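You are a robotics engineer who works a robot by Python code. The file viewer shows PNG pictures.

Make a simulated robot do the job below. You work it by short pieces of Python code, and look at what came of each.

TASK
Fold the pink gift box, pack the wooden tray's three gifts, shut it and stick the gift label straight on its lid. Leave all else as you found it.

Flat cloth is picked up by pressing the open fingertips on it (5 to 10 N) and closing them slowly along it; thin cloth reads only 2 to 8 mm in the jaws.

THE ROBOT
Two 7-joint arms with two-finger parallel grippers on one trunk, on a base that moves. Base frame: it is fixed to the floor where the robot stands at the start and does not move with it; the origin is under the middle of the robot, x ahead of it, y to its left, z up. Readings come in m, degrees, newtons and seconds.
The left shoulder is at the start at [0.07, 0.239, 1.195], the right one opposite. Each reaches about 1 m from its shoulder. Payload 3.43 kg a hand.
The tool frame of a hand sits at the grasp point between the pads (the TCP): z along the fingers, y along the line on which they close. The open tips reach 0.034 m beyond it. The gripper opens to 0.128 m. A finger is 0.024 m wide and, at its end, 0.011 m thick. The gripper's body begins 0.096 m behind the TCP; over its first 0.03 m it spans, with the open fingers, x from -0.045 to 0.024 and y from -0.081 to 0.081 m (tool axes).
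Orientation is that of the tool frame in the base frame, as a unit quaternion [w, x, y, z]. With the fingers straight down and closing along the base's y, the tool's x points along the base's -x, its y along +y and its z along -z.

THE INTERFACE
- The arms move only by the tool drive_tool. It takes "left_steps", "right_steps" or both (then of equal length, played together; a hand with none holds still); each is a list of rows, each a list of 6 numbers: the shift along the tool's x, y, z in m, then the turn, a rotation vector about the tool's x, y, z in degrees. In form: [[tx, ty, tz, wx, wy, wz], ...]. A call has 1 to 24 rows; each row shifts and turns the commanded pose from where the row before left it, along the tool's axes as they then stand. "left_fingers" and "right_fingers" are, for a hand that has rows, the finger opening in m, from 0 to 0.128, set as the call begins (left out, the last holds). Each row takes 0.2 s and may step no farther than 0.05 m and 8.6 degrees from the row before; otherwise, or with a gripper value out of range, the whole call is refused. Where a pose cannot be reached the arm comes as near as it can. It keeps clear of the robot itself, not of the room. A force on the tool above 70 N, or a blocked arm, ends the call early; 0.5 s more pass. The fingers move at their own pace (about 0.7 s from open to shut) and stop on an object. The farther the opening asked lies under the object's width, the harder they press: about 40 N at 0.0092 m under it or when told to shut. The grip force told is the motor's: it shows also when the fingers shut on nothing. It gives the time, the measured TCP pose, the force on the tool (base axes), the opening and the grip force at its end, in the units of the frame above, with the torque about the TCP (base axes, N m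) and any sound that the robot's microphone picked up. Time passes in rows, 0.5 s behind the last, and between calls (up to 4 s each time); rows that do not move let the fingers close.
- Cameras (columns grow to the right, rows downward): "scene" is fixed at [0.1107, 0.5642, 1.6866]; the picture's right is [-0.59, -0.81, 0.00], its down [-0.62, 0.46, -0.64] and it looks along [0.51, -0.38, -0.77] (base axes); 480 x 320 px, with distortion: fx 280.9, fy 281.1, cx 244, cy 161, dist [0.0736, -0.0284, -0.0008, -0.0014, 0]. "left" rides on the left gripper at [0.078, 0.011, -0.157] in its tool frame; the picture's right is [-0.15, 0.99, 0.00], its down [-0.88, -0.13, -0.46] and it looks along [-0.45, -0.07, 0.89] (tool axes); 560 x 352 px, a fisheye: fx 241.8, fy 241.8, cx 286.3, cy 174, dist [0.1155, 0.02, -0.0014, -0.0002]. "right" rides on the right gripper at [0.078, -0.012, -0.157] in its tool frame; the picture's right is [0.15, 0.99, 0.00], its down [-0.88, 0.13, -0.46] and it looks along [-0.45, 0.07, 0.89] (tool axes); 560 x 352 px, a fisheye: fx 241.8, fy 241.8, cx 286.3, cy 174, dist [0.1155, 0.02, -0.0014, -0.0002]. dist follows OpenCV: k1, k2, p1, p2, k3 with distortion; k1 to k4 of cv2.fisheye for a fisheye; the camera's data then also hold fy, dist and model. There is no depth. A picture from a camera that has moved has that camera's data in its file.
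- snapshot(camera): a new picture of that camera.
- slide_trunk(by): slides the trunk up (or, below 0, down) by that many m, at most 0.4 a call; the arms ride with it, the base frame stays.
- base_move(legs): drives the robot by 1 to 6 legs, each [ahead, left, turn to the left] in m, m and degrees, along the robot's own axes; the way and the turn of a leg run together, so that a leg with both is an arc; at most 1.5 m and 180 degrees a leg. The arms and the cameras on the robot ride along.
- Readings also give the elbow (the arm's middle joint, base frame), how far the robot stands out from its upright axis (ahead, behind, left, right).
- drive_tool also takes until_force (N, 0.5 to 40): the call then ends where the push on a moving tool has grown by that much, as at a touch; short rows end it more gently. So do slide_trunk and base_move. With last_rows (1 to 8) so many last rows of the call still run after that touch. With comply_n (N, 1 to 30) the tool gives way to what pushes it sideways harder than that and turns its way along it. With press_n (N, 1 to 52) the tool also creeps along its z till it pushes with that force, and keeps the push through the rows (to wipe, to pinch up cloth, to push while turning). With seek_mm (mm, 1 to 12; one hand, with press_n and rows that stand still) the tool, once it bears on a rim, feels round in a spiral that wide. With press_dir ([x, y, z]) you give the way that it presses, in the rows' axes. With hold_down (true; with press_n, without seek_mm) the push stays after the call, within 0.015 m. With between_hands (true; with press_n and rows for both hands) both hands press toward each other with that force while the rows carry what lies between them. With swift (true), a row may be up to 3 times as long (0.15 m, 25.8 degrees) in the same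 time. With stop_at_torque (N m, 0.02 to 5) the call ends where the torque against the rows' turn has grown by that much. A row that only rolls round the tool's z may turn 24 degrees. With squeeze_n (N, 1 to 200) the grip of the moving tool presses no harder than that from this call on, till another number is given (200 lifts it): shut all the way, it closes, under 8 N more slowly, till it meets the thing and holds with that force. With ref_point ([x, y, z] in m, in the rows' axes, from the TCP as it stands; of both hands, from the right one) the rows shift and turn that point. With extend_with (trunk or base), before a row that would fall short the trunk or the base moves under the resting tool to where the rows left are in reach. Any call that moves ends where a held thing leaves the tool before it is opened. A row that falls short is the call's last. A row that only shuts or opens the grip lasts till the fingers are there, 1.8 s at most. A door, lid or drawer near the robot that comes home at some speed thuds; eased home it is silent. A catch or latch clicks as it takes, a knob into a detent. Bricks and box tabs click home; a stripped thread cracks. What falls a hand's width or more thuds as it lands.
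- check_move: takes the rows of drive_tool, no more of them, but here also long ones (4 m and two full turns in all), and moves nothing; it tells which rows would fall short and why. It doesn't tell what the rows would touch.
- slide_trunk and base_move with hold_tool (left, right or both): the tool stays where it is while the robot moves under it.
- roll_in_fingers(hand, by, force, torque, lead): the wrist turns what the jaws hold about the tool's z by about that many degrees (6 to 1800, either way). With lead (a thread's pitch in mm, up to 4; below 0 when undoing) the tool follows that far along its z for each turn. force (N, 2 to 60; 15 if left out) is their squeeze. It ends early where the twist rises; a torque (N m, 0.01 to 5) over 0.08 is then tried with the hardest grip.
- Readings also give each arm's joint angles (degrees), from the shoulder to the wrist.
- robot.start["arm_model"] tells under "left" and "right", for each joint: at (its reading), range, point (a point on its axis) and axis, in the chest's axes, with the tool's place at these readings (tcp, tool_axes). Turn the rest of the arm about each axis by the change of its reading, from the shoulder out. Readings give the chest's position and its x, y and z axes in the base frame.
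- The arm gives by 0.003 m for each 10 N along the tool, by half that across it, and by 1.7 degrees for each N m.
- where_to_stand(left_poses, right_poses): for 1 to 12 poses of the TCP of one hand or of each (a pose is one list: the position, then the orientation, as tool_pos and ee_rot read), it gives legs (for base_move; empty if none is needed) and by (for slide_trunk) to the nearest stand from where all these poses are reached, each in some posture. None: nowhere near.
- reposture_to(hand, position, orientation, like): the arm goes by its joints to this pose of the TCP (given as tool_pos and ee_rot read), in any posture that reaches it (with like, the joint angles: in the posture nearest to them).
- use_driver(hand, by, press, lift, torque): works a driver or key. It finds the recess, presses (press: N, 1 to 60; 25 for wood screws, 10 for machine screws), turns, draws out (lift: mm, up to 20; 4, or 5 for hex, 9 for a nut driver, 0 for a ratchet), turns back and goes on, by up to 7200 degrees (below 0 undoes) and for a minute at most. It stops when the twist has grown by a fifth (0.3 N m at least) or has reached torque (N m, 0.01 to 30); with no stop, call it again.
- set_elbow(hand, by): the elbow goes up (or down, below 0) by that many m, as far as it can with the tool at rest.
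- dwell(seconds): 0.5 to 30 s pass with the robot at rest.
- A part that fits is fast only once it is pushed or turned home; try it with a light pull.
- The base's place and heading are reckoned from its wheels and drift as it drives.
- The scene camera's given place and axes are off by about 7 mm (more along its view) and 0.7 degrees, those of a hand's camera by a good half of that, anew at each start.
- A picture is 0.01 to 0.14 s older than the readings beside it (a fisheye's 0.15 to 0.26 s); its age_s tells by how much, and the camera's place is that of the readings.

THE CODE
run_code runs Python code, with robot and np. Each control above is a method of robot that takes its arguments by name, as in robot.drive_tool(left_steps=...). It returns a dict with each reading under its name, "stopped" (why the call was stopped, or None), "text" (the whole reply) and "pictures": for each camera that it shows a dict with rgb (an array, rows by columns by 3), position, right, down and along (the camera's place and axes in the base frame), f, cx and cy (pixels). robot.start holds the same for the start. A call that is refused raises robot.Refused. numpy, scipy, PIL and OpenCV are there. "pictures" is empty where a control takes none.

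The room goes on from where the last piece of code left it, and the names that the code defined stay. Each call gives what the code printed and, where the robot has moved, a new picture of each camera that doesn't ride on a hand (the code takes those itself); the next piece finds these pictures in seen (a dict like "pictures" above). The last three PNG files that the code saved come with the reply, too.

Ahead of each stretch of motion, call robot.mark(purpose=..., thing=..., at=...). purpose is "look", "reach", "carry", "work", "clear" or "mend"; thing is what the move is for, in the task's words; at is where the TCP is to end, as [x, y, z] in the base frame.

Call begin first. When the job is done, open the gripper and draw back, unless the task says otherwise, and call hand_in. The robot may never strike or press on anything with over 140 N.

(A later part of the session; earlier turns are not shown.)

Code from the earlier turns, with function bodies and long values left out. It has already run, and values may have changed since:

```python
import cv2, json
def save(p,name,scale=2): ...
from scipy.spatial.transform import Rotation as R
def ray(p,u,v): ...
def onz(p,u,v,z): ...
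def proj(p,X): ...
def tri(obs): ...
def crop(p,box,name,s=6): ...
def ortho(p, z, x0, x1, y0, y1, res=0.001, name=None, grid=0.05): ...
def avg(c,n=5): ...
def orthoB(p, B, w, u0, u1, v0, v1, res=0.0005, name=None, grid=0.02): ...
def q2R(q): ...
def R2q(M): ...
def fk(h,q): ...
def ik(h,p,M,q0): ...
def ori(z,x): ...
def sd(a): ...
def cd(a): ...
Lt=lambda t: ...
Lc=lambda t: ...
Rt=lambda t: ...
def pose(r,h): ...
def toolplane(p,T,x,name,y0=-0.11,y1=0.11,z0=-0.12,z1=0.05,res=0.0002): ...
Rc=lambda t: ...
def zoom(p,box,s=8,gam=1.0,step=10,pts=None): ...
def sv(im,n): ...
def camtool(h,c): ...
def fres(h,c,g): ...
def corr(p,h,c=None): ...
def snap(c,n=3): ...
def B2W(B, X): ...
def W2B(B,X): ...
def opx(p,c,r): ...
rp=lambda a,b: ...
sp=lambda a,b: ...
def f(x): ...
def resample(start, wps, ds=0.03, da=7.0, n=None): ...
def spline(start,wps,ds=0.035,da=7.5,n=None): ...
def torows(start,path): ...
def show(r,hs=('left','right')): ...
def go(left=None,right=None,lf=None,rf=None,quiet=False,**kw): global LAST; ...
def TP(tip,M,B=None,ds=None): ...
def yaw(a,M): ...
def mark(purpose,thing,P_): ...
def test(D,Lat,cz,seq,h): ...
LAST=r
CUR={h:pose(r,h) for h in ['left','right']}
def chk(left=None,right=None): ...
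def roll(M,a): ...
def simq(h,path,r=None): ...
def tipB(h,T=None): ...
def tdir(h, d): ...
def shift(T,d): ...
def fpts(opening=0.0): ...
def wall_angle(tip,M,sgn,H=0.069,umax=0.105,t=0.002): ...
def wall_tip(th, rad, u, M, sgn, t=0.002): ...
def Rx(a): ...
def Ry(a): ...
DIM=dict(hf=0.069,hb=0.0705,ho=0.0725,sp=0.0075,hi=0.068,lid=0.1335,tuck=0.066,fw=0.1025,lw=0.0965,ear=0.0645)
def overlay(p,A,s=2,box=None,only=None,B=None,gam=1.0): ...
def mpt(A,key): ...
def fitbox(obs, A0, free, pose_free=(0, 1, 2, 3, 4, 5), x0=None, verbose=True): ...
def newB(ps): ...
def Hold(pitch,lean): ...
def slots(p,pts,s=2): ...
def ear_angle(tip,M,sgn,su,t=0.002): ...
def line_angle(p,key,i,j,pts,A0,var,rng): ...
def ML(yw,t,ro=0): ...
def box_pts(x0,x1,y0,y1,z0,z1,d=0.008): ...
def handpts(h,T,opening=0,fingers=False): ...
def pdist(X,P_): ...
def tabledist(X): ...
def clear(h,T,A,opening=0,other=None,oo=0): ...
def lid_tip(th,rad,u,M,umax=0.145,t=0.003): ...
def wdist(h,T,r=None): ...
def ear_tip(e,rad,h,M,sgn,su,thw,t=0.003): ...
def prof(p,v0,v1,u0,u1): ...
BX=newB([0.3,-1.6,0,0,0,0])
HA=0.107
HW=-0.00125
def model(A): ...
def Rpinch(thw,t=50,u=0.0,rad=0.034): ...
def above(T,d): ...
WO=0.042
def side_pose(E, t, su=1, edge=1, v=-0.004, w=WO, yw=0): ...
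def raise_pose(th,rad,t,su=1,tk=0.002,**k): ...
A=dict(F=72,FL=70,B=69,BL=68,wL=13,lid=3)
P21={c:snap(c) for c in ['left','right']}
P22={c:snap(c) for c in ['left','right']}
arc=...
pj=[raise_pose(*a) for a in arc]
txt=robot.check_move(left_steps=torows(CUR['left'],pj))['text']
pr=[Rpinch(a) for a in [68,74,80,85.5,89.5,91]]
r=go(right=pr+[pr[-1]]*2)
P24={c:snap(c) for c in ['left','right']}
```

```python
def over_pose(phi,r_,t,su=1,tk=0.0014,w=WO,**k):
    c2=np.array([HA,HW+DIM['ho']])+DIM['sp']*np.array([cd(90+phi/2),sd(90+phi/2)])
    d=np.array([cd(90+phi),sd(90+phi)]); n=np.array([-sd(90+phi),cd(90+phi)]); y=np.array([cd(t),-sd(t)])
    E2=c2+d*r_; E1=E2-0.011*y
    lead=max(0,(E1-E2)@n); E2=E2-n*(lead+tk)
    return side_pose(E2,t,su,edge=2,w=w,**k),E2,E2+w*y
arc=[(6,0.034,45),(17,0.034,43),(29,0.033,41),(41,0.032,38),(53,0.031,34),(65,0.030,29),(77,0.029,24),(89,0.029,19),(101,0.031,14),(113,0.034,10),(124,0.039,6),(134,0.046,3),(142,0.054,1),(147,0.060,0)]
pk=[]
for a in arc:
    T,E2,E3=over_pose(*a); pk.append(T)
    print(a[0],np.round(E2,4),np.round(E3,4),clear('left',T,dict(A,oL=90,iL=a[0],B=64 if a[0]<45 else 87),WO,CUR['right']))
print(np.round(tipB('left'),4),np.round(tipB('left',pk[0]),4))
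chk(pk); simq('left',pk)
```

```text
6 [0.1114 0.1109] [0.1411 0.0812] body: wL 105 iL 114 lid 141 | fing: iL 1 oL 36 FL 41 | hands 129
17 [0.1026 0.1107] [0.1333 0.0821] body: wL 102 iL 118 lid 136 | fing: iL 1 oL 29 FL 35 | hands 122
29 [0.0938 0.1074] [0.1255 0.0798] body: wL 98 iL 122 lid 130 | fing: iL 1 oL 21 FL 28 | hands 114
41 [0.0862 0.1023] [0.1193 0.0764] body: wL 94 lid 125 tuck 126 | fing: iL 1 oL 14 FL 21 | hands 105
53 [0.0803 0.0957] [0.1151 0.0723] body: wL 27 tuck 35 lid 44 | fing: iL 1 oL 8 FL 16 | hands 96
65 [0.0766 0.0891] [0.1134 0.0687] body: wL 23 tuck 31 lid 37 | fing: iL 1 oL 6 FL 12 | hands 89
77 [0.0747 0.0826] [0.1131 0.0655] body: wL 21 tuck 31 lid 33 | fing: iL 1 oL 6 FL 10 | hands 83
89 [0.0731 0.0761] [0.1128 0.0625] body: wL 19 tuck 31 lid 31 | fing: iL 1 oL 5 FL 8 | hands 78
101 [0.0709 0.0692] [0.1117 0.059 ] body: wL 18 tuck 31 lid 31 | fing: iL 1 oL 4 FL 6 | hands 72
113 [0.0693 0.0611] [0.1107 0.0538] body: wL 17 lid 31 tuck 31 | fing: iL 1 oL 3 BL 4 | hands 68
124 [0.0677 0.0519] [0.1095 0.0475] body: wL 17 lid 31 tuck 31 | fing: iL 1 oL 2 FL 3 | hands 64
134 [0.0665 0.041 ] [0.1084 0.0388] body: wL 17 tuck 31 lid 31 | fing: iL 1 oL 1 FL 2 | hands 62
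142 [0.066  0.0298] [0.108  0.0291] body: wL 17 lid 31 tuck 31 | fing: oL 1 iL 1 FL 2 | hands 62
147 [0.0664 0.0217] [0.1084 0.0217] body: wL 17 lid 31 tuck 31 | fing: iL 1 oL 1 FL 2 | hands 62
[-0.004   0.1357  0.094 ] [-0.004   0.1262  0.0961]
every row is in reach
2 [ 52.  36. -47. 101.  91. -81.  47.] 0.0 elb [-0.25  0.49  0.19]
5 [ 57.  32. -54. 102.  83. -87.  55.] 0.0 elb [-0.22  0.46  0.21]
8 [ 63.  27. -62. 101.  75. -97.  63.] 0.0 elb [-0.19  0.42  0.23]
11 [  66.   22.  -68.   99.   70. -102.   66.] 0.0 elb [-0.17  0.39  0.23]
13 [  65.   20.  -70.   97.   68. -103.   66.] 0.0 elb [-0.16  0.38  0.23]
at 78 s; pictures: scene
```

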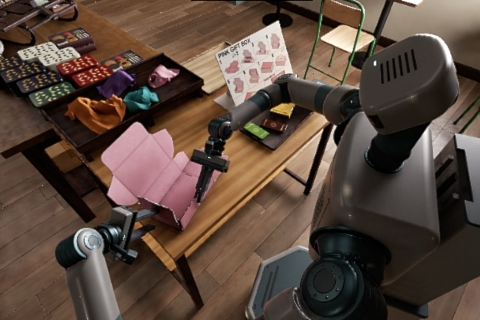

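```python
mark('work','left inner wall of the pink gift box',pk[7])
r=go(left=pk[:8]+[pk[7]]*2); show(r,['right'])
P25={c:snap(c) for c in ['left','right']}
A.update(oL=90,FL=90,BL=90,B=80,iL=89,F=91)
sv(overlay(P25['left'],A),'l.png'); sv(overlay(P25['right'],A),'r.png'); sv(zoom(P25['right'],(270,0,470,140),6,0.8,20),'c.png')
```

```text
t 80.3 stopped: None
left tip(v,u,w) [-4.3 94.1 78. ] z [-0.   -0.33 -0.94] F [-1.5  7.1 20.9] M [-0.47  0.07  0.  ] w 0.0417 0.1 q [ 62.  30. -59. 103.  79. -93.  61.] err [-0.3  1.4  8.6] 0.6
  | left_mean force: [-5.34, 6.33, 19.15]
  | right_mean force: [2.44, -1.46, 1.4]
  | left joints allow a turn about the tool's z of: [230.0, -120.0]
t 80.3 stopped: None
right tip(v,u,w) [-68.3   1.4  33. ] z [-0.01  0.77 -0.64] F [ 0.9 -1.3  1.9] M [-0.35 -0.13 -0.23] w 0.0026 39.8 q [ 55.  46. -74. 116. -94.  45. -29.] err [-0.5  1.4  0.2] 0.5
  | left_mean force: [-5.34, 6.33, 19.15]
  | right_mean force: [2.44, -1.46, 1.4]
  | left joints allow a turn about the tool's z of: [230.0, -120.0]
at 80 s; pictures: scene, l.png, r.png, c.png
```

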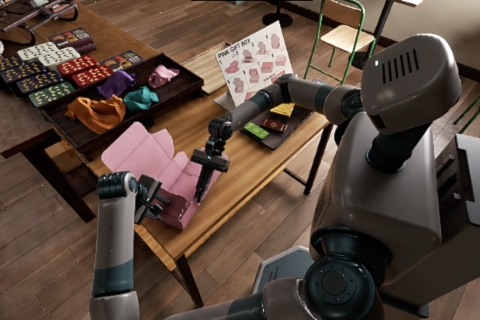

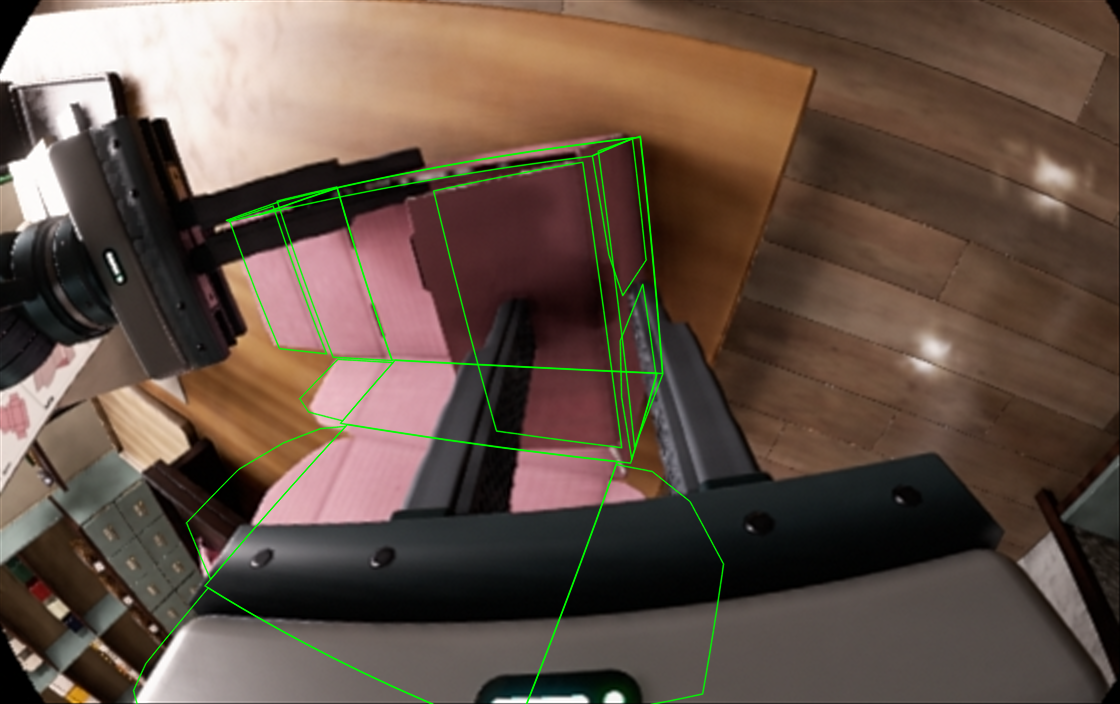

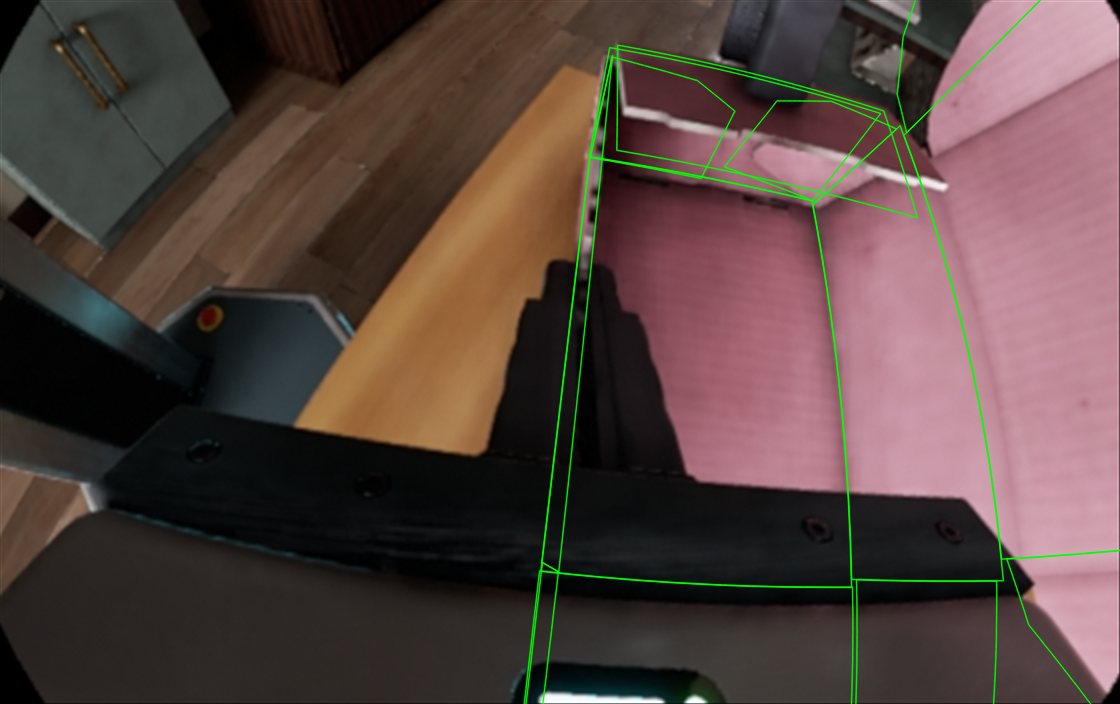

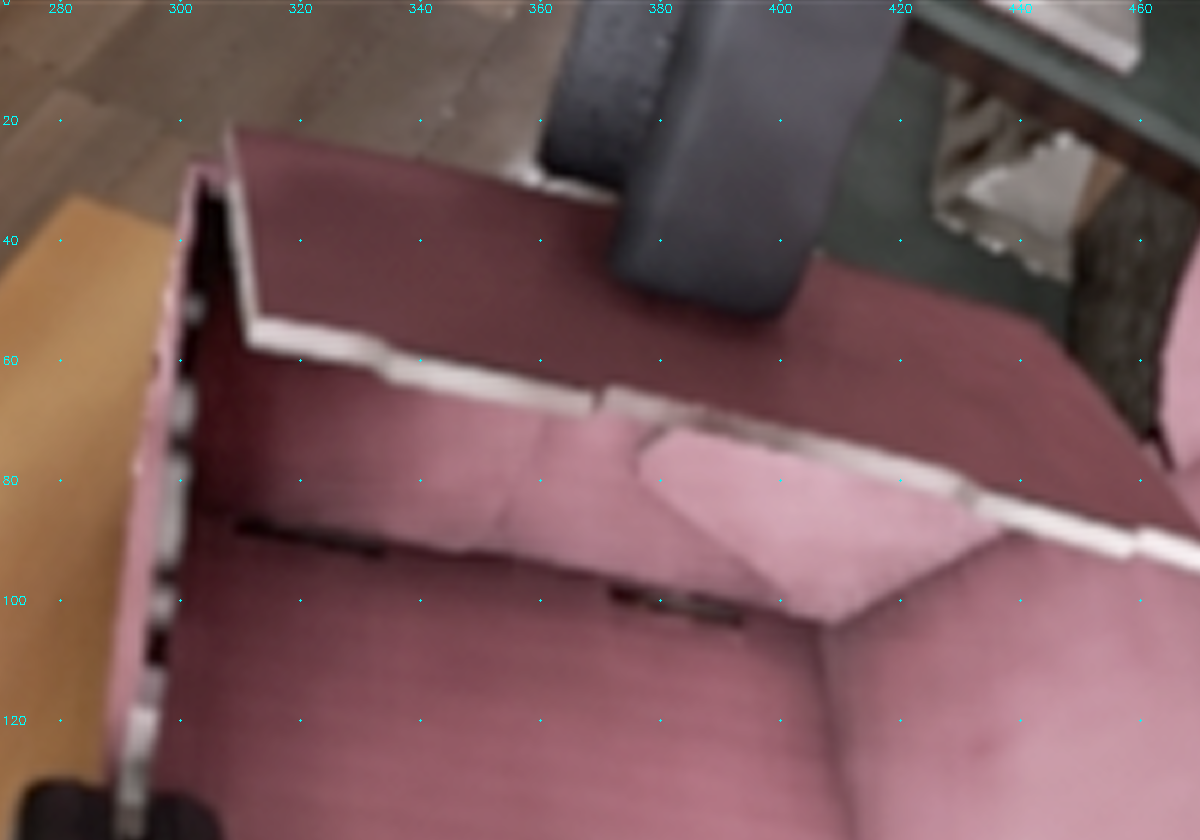

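```python
p1=[side_pose(E,t,edge=2) for E,t in [((0.0733,0.0775),25),((0.0735,0.079),31),((0.0735,0.0803),36.5),((0.0735,0.0815),41)]]
for p in p1: print(np.round(tipB('left',p),4),clear('left',p,dict(A,B=64,iL=76),WO,CUR['right']))
mark('mend','left side wall of the pink gift box',p1[-1])
r=go(left=p1+[p1[-1]]*3); show(r,['right'])
def mf(r,h): 
    l=[x for x in r['text'].split('\n') if x.startswith(h+'_mean force')]
    return np.round(R.from_euler('z',-BX[1]).as_matrix()@np.array(json.loads(l[0].split(':')[1])),1) if l else None
print(mf(r,'left'),mf(r,'right'))
P26={c:snap(c) for c in ['left','right']}
A.update(B=64,iL=74)
sv(overlay(P26['left'],A),'l.png'); sv(overlay(P26['right'],A),'r.png'); sv(zoom(P26['right'],(270,0,470,140),6,0.8,20),'c.png')
```

```text
[-0.004   0.0923  0.0686] body: wL 85 lid 109 tuck 113 | fing: iL 0 oL 4 FL 8 | hands 79
[-0.004   0.0915  0.0682] body: wL 84 lid 111 tuck 114 | fing: iL 0 oL 2 FL 5 | hands 81
[-0.004   0.0904  0.0678] body: wL 82 lid 112 tuck 115 | fing: oL 0 iL 0 FL 3 | hands 83
[-0.004   0.0893  0.0677] body: wL 82 lid 114 BL 115 | fing: oL 0 iL 0 FL 1 | hands 84
t 81.8 stopped: None
left tip(v,u,w) [-3.3 90.7 71.7] z [ 0.   -0.66 -0.75] F [-1.3  5.4 11.5] M [-0.37 -0.01 -0.17] w 0.0418 1.3 q [ 51.  35. -49. 101.  89. -79.  47.] err [0.6 1.5 3.8] 0.5
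  | left_mean force: [-3.94, 4.16, 11.25]
  | right_mean force: [1.39, -1.81, 1.42]
  | left joints allow a turn about the tool's z of: [220.0, -120.0]
t 81.8 stopped: None
right tip(v,u,w) [-68.3   1.3  33. ] z [-0.    0.77 -0.64] F [-0.9 -1.9  2.2] M [ 0.35 -0.09  0.02] w 0.0026 40.5 q [ 55.  46. -74. 116. -94.  45. -29.] err [-0.6  1.2  0.2] 0.7
  | left_mean force: [-3.94, 4.16, 11.25]
  | right_mean force: [1.39, -1.81, 1.42]
  | left joints allow a turn about the tool's z of: [220.0, -120.0]
[-1.4  5.6 11.2] [ 0.3 -2.3  1.4]
at 82 s; pictures: scene, l.png, r.png, c.png
```

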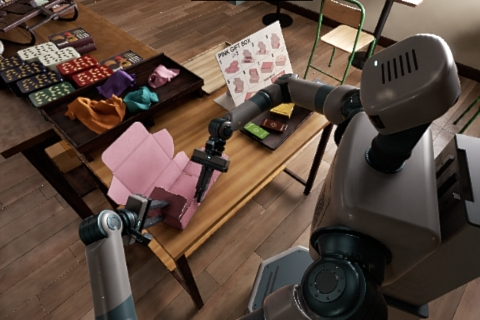

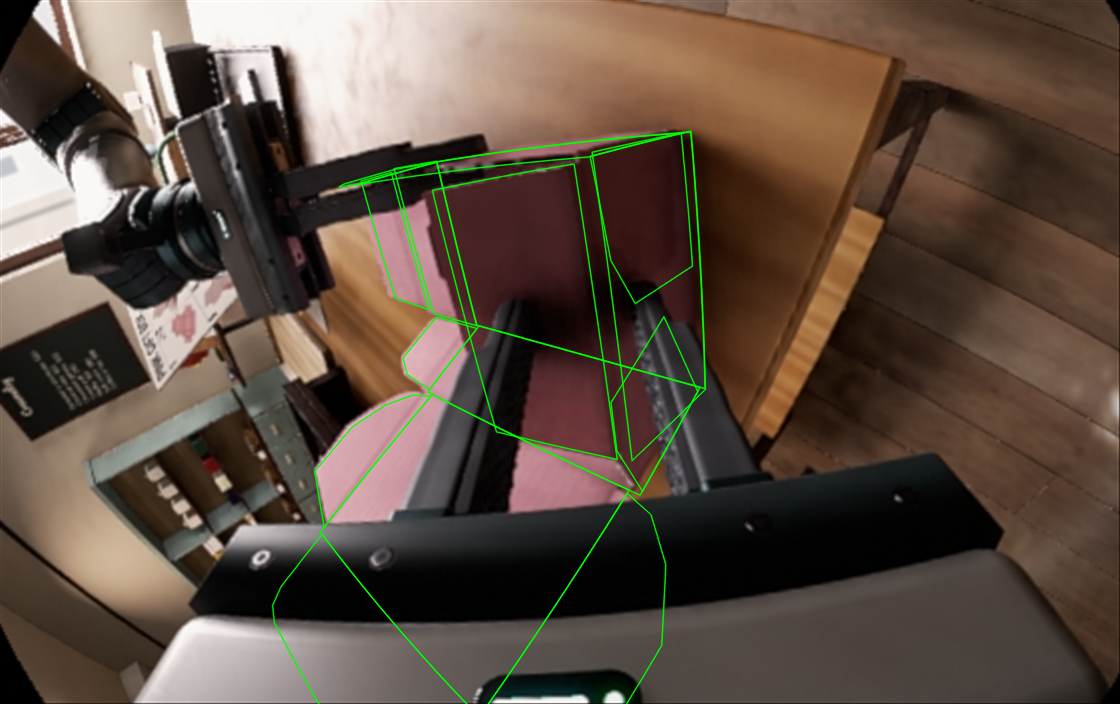

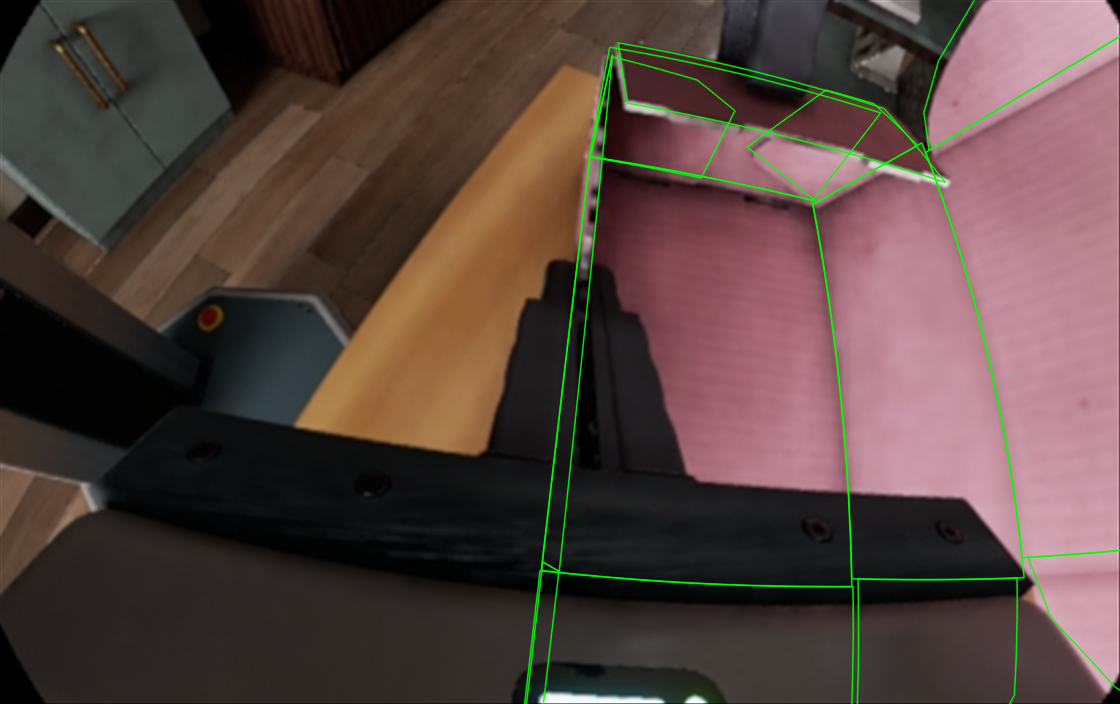

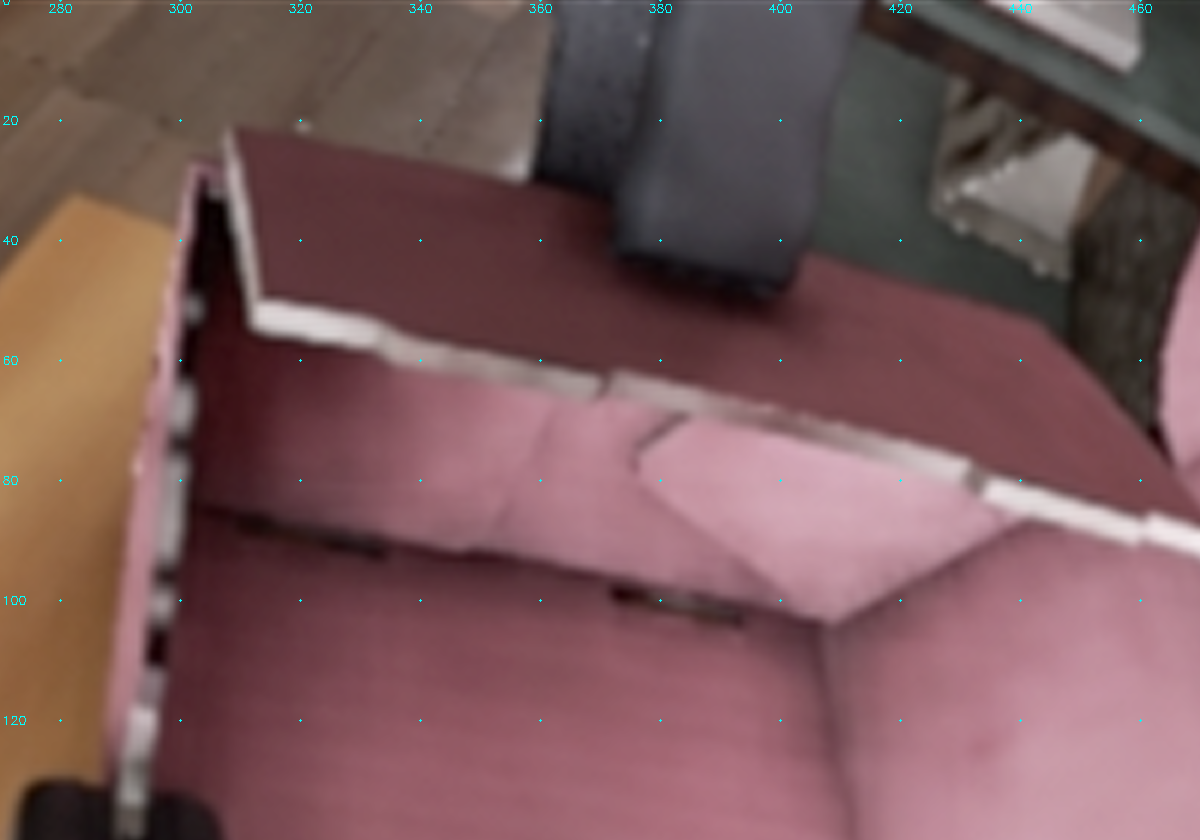

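```python
mark('clear','front wall of the pink gift box',CUR['right'])
r=go(right=[CUR['right']]*2,rf=0.026); show(r,['left']); print(mf(r,'left'),mf(r,'right'))
P27={c:snap(c) for c in ['left','right']}
sv(overlay(P27['left'],A),'l.png'); sv(overlay(P27['right'],A),'r.png'); sv(zoom(P27['right'],(270,0,470,140),6,0.8,20),'c.png')
```

```text
t 82.6 stopped: None
right tip(v,u,w) [-69.8   0.6  31.5] z [-0.01  0.76 -0.64] F [-1.6 -0.5 -0.6] M [-0.03  0.01  0.01] w 0.0258 0.4 q [ 55.  46. -74. 116. -94.  45. -29.] err [-1.9  0.6 -1.2] 0.2
  | left_mean force: [-3.62, 2.85, 10.73]
  | right_mean force: [0.29, -1.01, 0.14]
  | right joints allow a turn about the tool's z of: [200.0, -140.0]
t 82.6 stopped: None
left tip(v,u,w) [-3.4 90.2 71.6] z [ 0.   -0.66 -0.75] F [-1.3  4.3 10.5] M [-0.36  0.01 -0.09] w 0.0423 2.3 q [ 51.  35. -49. 101.  89. -79.  47.] err [0.6 1.1 3.7] 0.5
  | left_mean force: [-3.62, 2.85, 10.73]
  | right_mean force: [0.29, -1.01, 0.14]
  | right joints allow a turn about the tool's z of: [200.0, -140.0]
[-1.8  4.3 10.7] [-0.2 -1.   0.1]
at 83 s; pictures: scene, l.png, r.png, c.png
```

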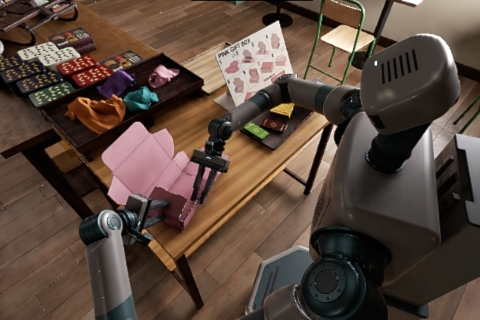

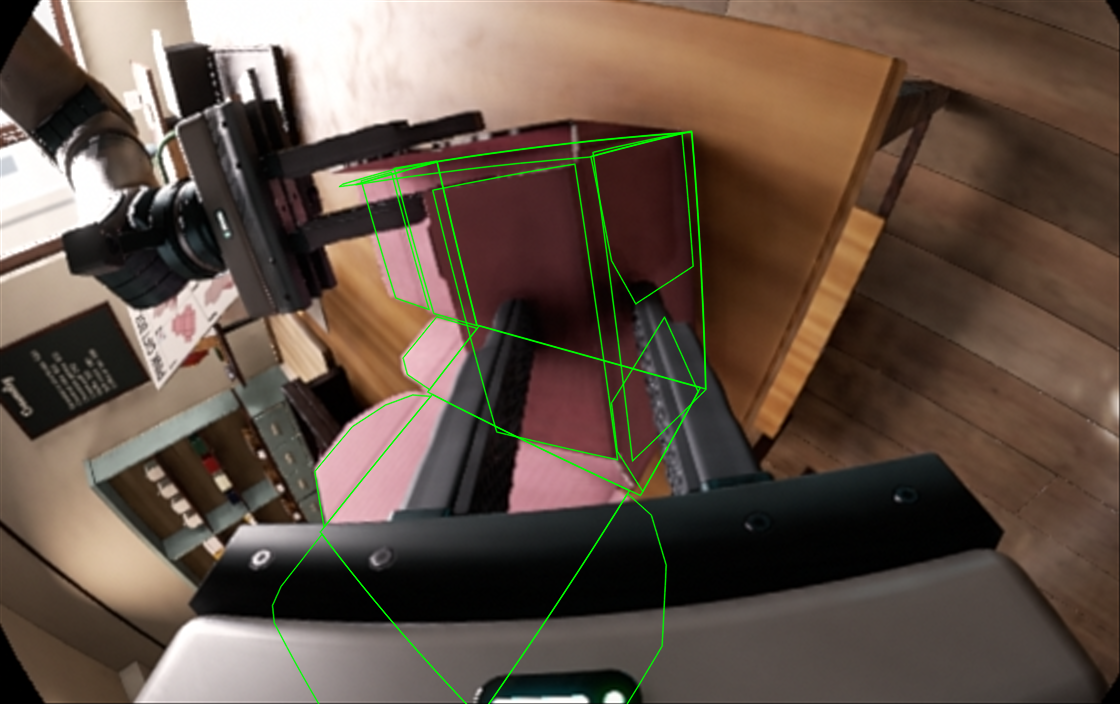

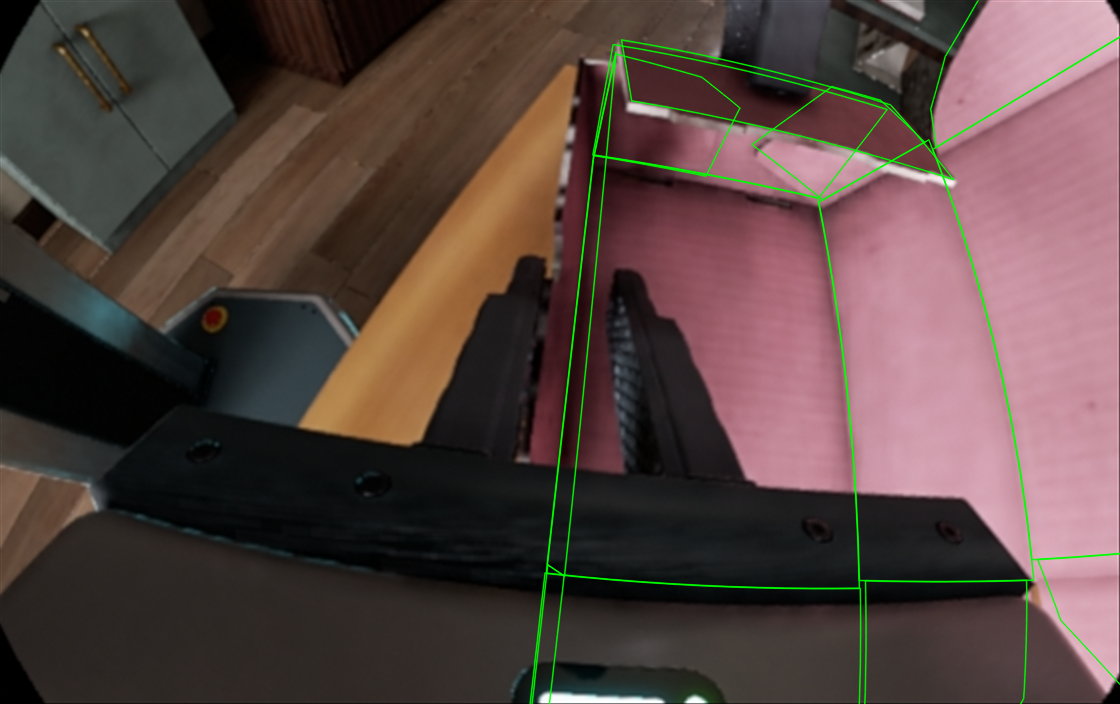

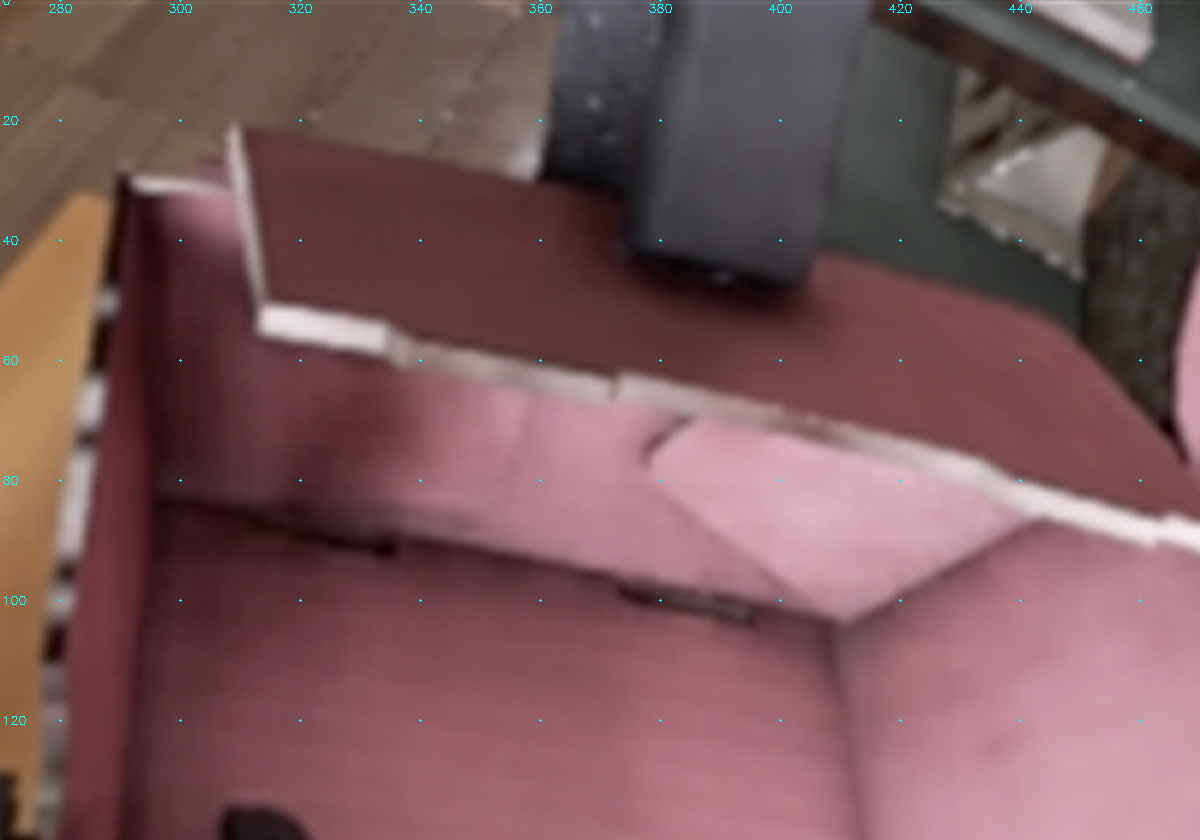

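```python
def corner_pose(v,u,z,g,t,w,su=1):
    M=yaw(g*su,Lt(t) if su>0 else Rt(t)); y=M[:,1]*su
    return TP(np.array([v,u*su,z])-y*w/2,M)
def zE3(v,u,g,t,w,pre=0.002):
    ue=u-w*cd(t)*cd(g)-0.011*sd(g); return 0.076+0.287*(0.107-ue)-pre-w*sd(t)
W2=0.07
wp=[(-0.014,0.121,7,39),(-0.028,0.120,15,36),(-0.042,0.120,23,34),(-0.055,0.120,31,32),(-0.066,0.118,38,30),(-0.072,0.1145,44,29),(-0.0722,0.111,48,28),(-0.0703,0.1088,50,28)]
p2=[corner_pose(v,u,zE3(v,u,g,t,W2),g,t,W2) for v,u,g,t in wp]
for a,p in zip(wp,p2): print(round(zE3(*a,W2),4),np.round(tipB('left',p),4),clear('left',p,dict(A,B=64,iL=74),W2,CUR['right']))
print(np.linalg.norm(np.array(torows(CUR['left'],p2))[:,3:],axis=1))
chk(p2); simq('left',p2+[corner_pose(-0.0697,0.1083,0.022,50,0,W2)])
```

```text
0.0418 [-0.0107  0.094   0.0638] body: wL 98 iL 113 oL 115 | fing: iL 0 oL 12 FL 15 | hands 80
0.0456 [-0.0207  0.0926  0.0662] body: iL 111 oL 113 F 116 | fing: iL 0 oL 9 FL 13 | hands 76
0.0477 [-0.0307  0.0933  0.0673] body: iL 111 oL 113 F 116 | fing: iL 0 oL 8 FL 11 | hands 74
0.0494 [-0.0397  0.0946  0.068 ] body: iL 113 oL 115 F 118 | fing: iL 0 oL 6 FL 10 | hands 74
0.0515 [-0.0473  0.0941  0.069 ] body: iL 115 oL 118 F 121 | fing: iL 0 oL 7 FL 10 | hands 73
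0.0527 [-0.0507  0.0925  0.0697] body: iL 116 oL 119 F 122 | fing: iL 0 oL 8 FL 11 | hands 72
0.0542 [-0.0492  0.0903  0.0706] body: iL 116 oL 119 F 122 | fing: iL 0 oL 5 FL 8 | hands 73
0.0544 [-0.0466  0.0889  0.0709] body: iL 115 oL 117 F 120 | fing: iL 0 oL 2 FL 5 | hands 74
[7.27976808 8.54314772 8.24581708 8.24581708 7.27976808 6.0826874
 4.12305637 2.        ]
every row is in reach
2 [ 48.  37. -50. 118.  69. -80.  83.] 0.0 elb [-0.27  0.49  0.17]
5 [ 47.  33. -51. 128.  54. -92. 113.] 0.0 elb [-0.26  0.46  0.15]
8 [  57.   19.  -61.  105.   62. -112.  118.] 0.0 elb [-0.19  0.37  0.18]
at 83 s; pictures: scene
```

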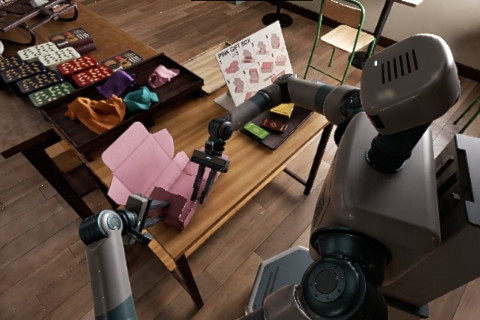

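```python
mark('mend','front wall of the pink gift box',CUR['right'])
r=go(right=[CUR['right']],rf=0.0,quiet=True)
pre=[0,0,0,0,0.0005,0.001,0.0015,0.002]
p2=[corner_pose(v,u,zE3(v,u,g,t,W2,q),g,t,W2) for (v,u,g,t),q in zip(wp,pre)]
mark('mend','left side wall of the pink gift box',p2[-1])
r=go(left=p2+[p2[-1]]*3,lf=W2); show(r,['right']); print(mf(r,'left'),mf(r,'right'))
P28={c:snap(c) for c in ['left','right']}
sv(overlay(P28['left'],A),'l.png'); sv(overlay(P28['right'],A),'r.png'); sv(zoom(P28['right'],(270,0,470,140),6,0.8,20),'c.png')
```

```text
t 86.1 stopped: None
left tip(v,u,w) [-47.   89.8  72.4] z [ 0.36 -0.3  -0.88] F [-3.6  4.8  5. ] M [-0.16 -0.1  -0.01] w 0.0698 0.0 q [ 50.  32. -55. 129.  52. -95. 122.] err [-0.5  0.7  1.5] 0.4
  | left_mean force: [-5.31, 2.14, 5.48]
  | right_mean force: [3.22, -2.49, -0.02]
  | left joints allow a turn about the tool's z of: [350.0, -70.0]
t 86.1 stopped: None
right tip(v,u,w) [-67.5  -1.6  31.6] z [-0.    0.77 -0.64] F [ 1.5 -3.8  1.5] M [ 0.26 -0.18 -0.16] w 0.0026 40.1 q [ 55.  46. -74. 116. -94.  45. -28.] err [ 0.  -1.7 -1.3] 0.7
  | left_mean force: [-5.31, 2.14, 5.48]
  | right_mean force: [3.22, -2.49, -0.02]
  | left joints allow a turn about the tool's z of: [350.0, -70.0]
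[-3.6  4.5  5.5] [ 1.6 -3.7 -0. ]
at 86 s; pictures: scene, l.png, r.png, c.png
```

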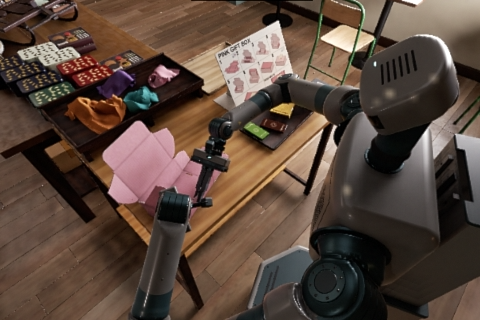

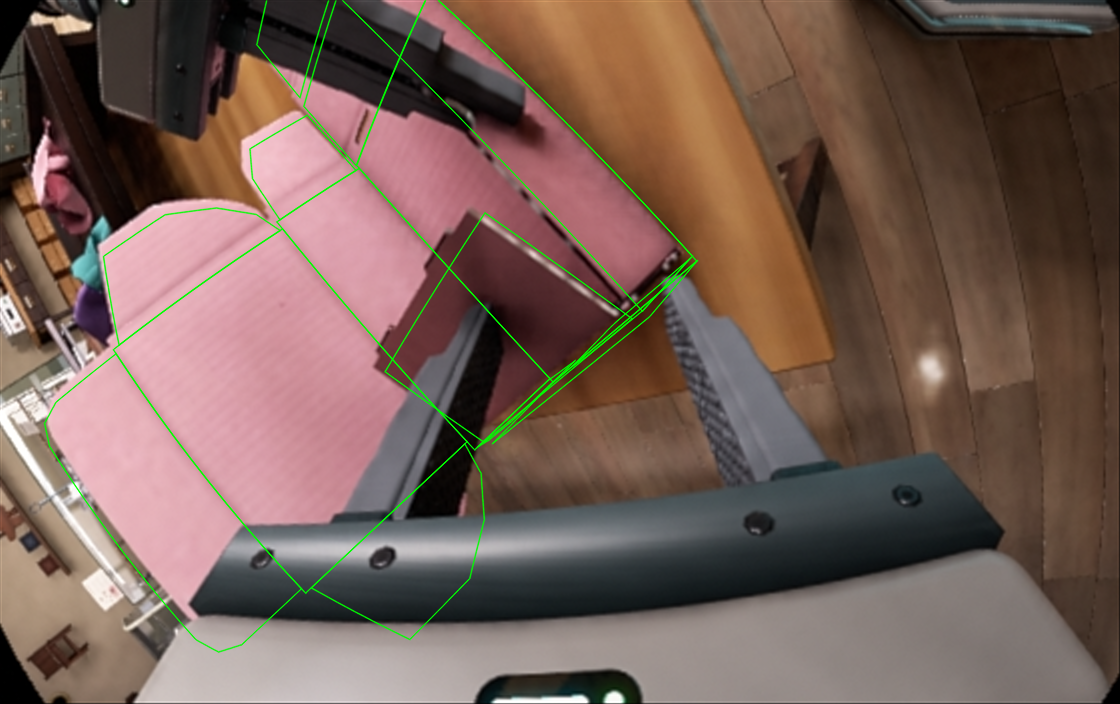

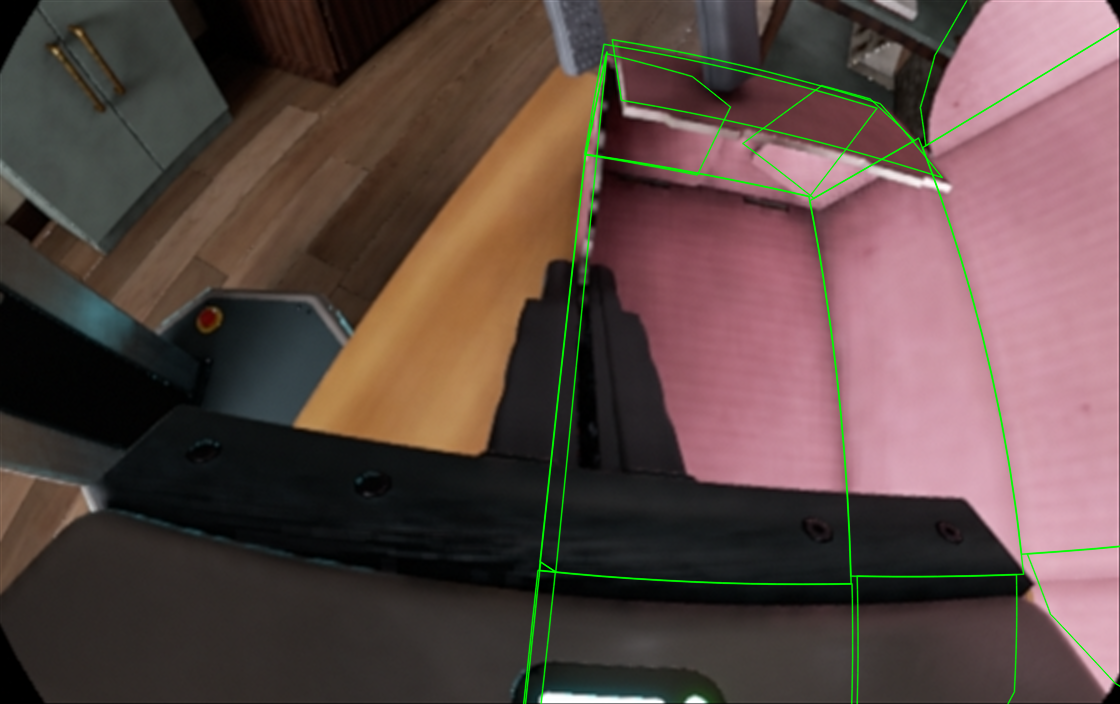

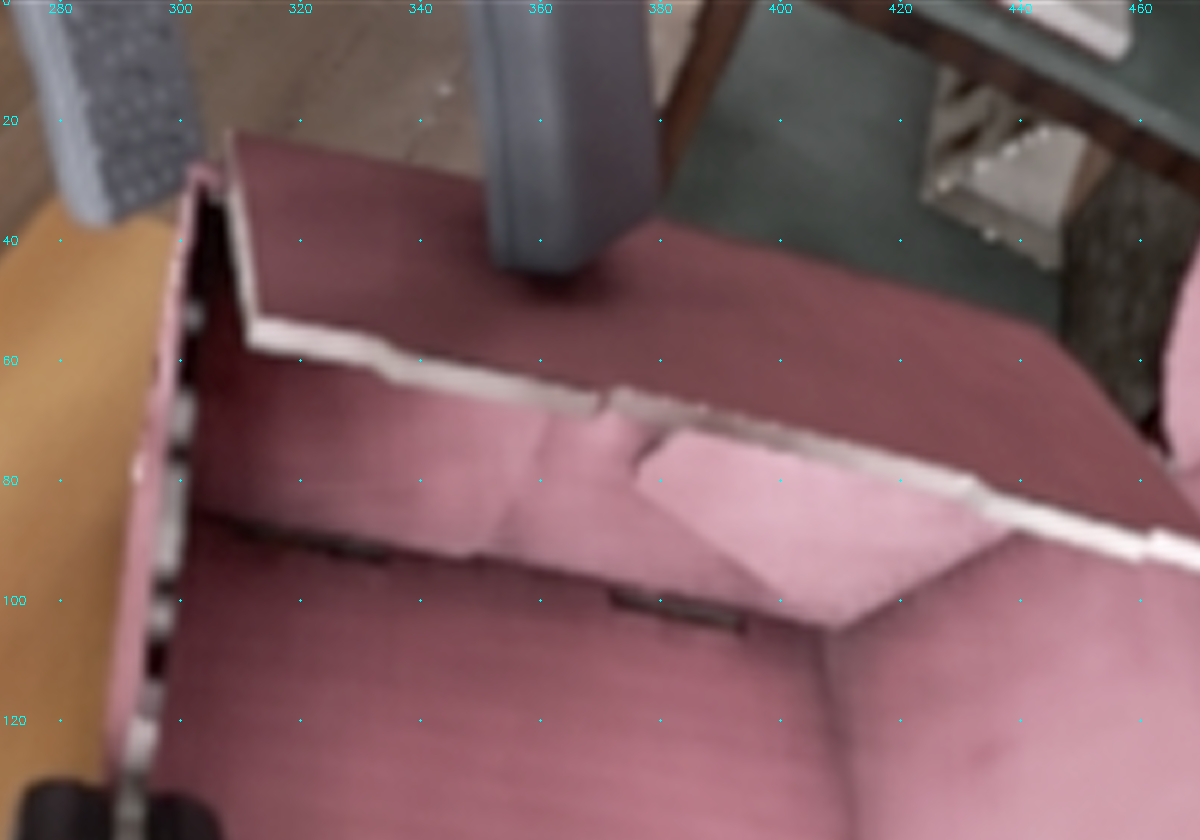

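```python
sv(zoom(P28['left'],(220,90,370,230),7,0.8,10),'a.png')
p=P28['right']; q=P28['left']
zr=lambda a,b:(270+a/6,b/6)
ob=[(p,(-.0505,.100,0),*zr(228,527)),(p,(-.0225,.100,0),*zr(388,556)),(p,(.0225,.100,0),*zr(611,598)),(p,(.0505,.100,0),*zr(746,627)),(p,(.0672,.1023,0),*zr(825,635)),(p,(-0.0697,0.1058,0.0693),*zr(200,165)),
    (q,(-0.0697,0.1083,-0.001),680/2,250/2),(q,(.0505,-.100,0),357/2,142/2),(q,(.0225,-.100,0),366/2,110/2)]
ps,_=fitbox(ob,A,[],pose_free=(0,1,5))
```

```text
pose [ 0.4 -9.1  0.   0.   0.  -0.8] {} res [ 1.3  0.9 -0.6  0.5  0.4  1.   0.1  0.9 -0.6  1.  -0.9  0.3  3.2  0.8
  1.5  0.5  3.2  0.8]
at 86 s; pictures: a.png
```

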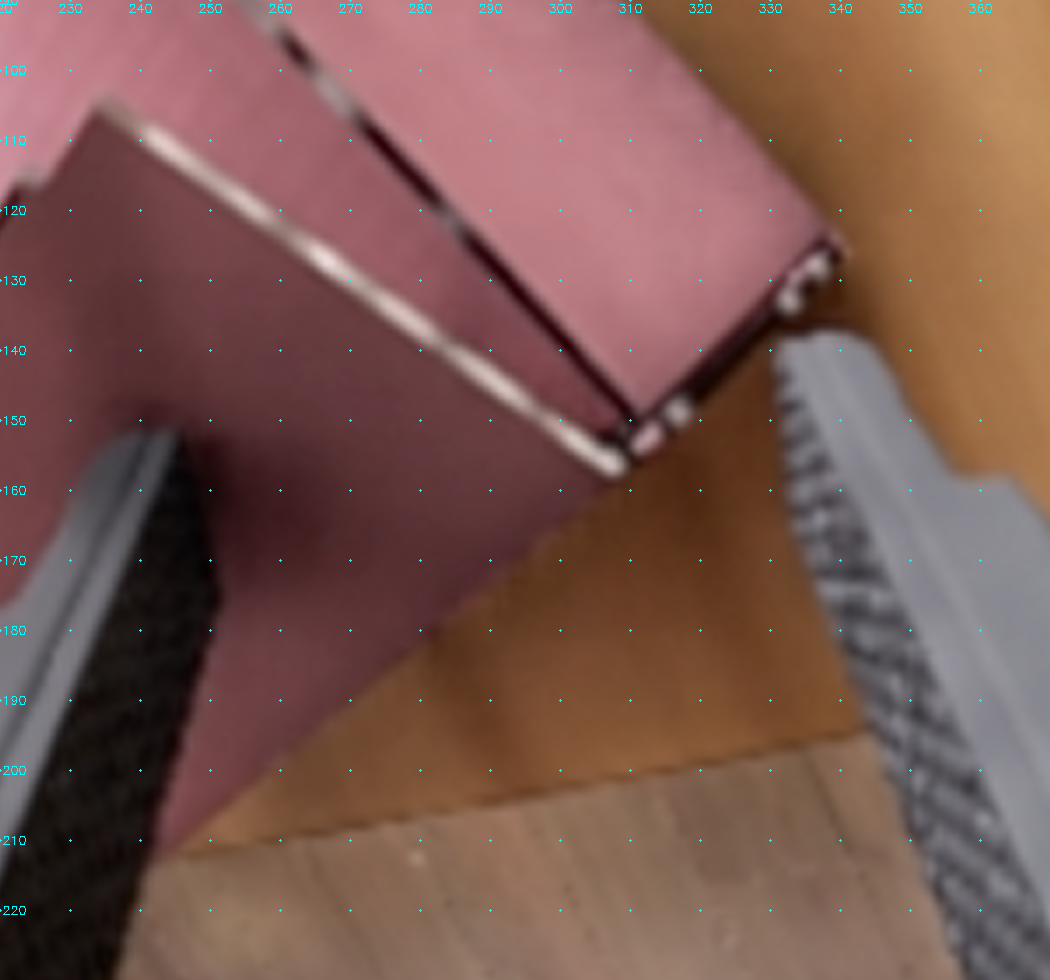

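```python
BX=newB([0.4,-8.7,0,0,0,-0.8])
print(np.round(tipB('left'),4))
p3=[corner_pose(v,u,zE3(-0.07,0.1085,50,28,W2,q),50,28,W2) for v,u,q in [(-0.0715,0.1155,-0.0015),(-0.0708,0.1115,-0.002),(-0.070,0.1085,-0.001),(-0.070,0.1085,0.0015)]]
mark('mend','left side wall of the pink gift box',p3[-1])
r=go(left=p3+[p3[-1]]*3); show(r,['right']); print(mf(r,'left'),mf(r,'right'))
P29={c:snap(c) for c in ['left','right']}
sv(overlay(P29['left'],A,s=7,box=(220,90,370,230)),'l.png'); sv(overlay(P29['right'],A),'r.png'); sv(zoom(P29['right'],(270,0,470,140),6,0.8,20),'c.png')
```

```text
[-0.0484  0.097   0.0709]
t 87.7 stopped: None
left tip(v,u,w) [-47.5  90.4  72.4] z [ 0.36 -0.3  -0.88] F [-0.7  5.8  5.3] M [-0.11 -0.14  0.15] w 0.0697 0.0 q [ 50.  31. -55. 128.  52. -95. 122.] err [-1.3  1.6  0.9] 0.4
  | left_mean force: [-3.36, 3.9, 5.62]
  | right_mean force: [2.97, -3.19, -0.07]
  | left joints allow a turn about the tool's z of: [350.0, -70.0]
t 87.7 stopped: None
right tip(v,u,w) [-68.3   5.8  31.6] z [-0.01  0.77 -0.64] F [ 1.2 -4.2 -0.3] M [ 0.25 -0.11 -0.35] w 0.0026 40.0 q [ 55.  47. -74. 116. -94.  45. -28.] err [-0.1 -2.1 -1.3] 0.6
  | left_mean force: [-3.36, 3.9, 5.62]
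  | right_mean force: [2.97, -3.19, -0.07]
  | left joints allow a turn about the tool's z of: [350.0, -70.0]
[-1.1  5.   5.6] [ 1.1 -4.2 -0.1]
at 88 s; pictures: scene, l.png, r.png, c.png
```

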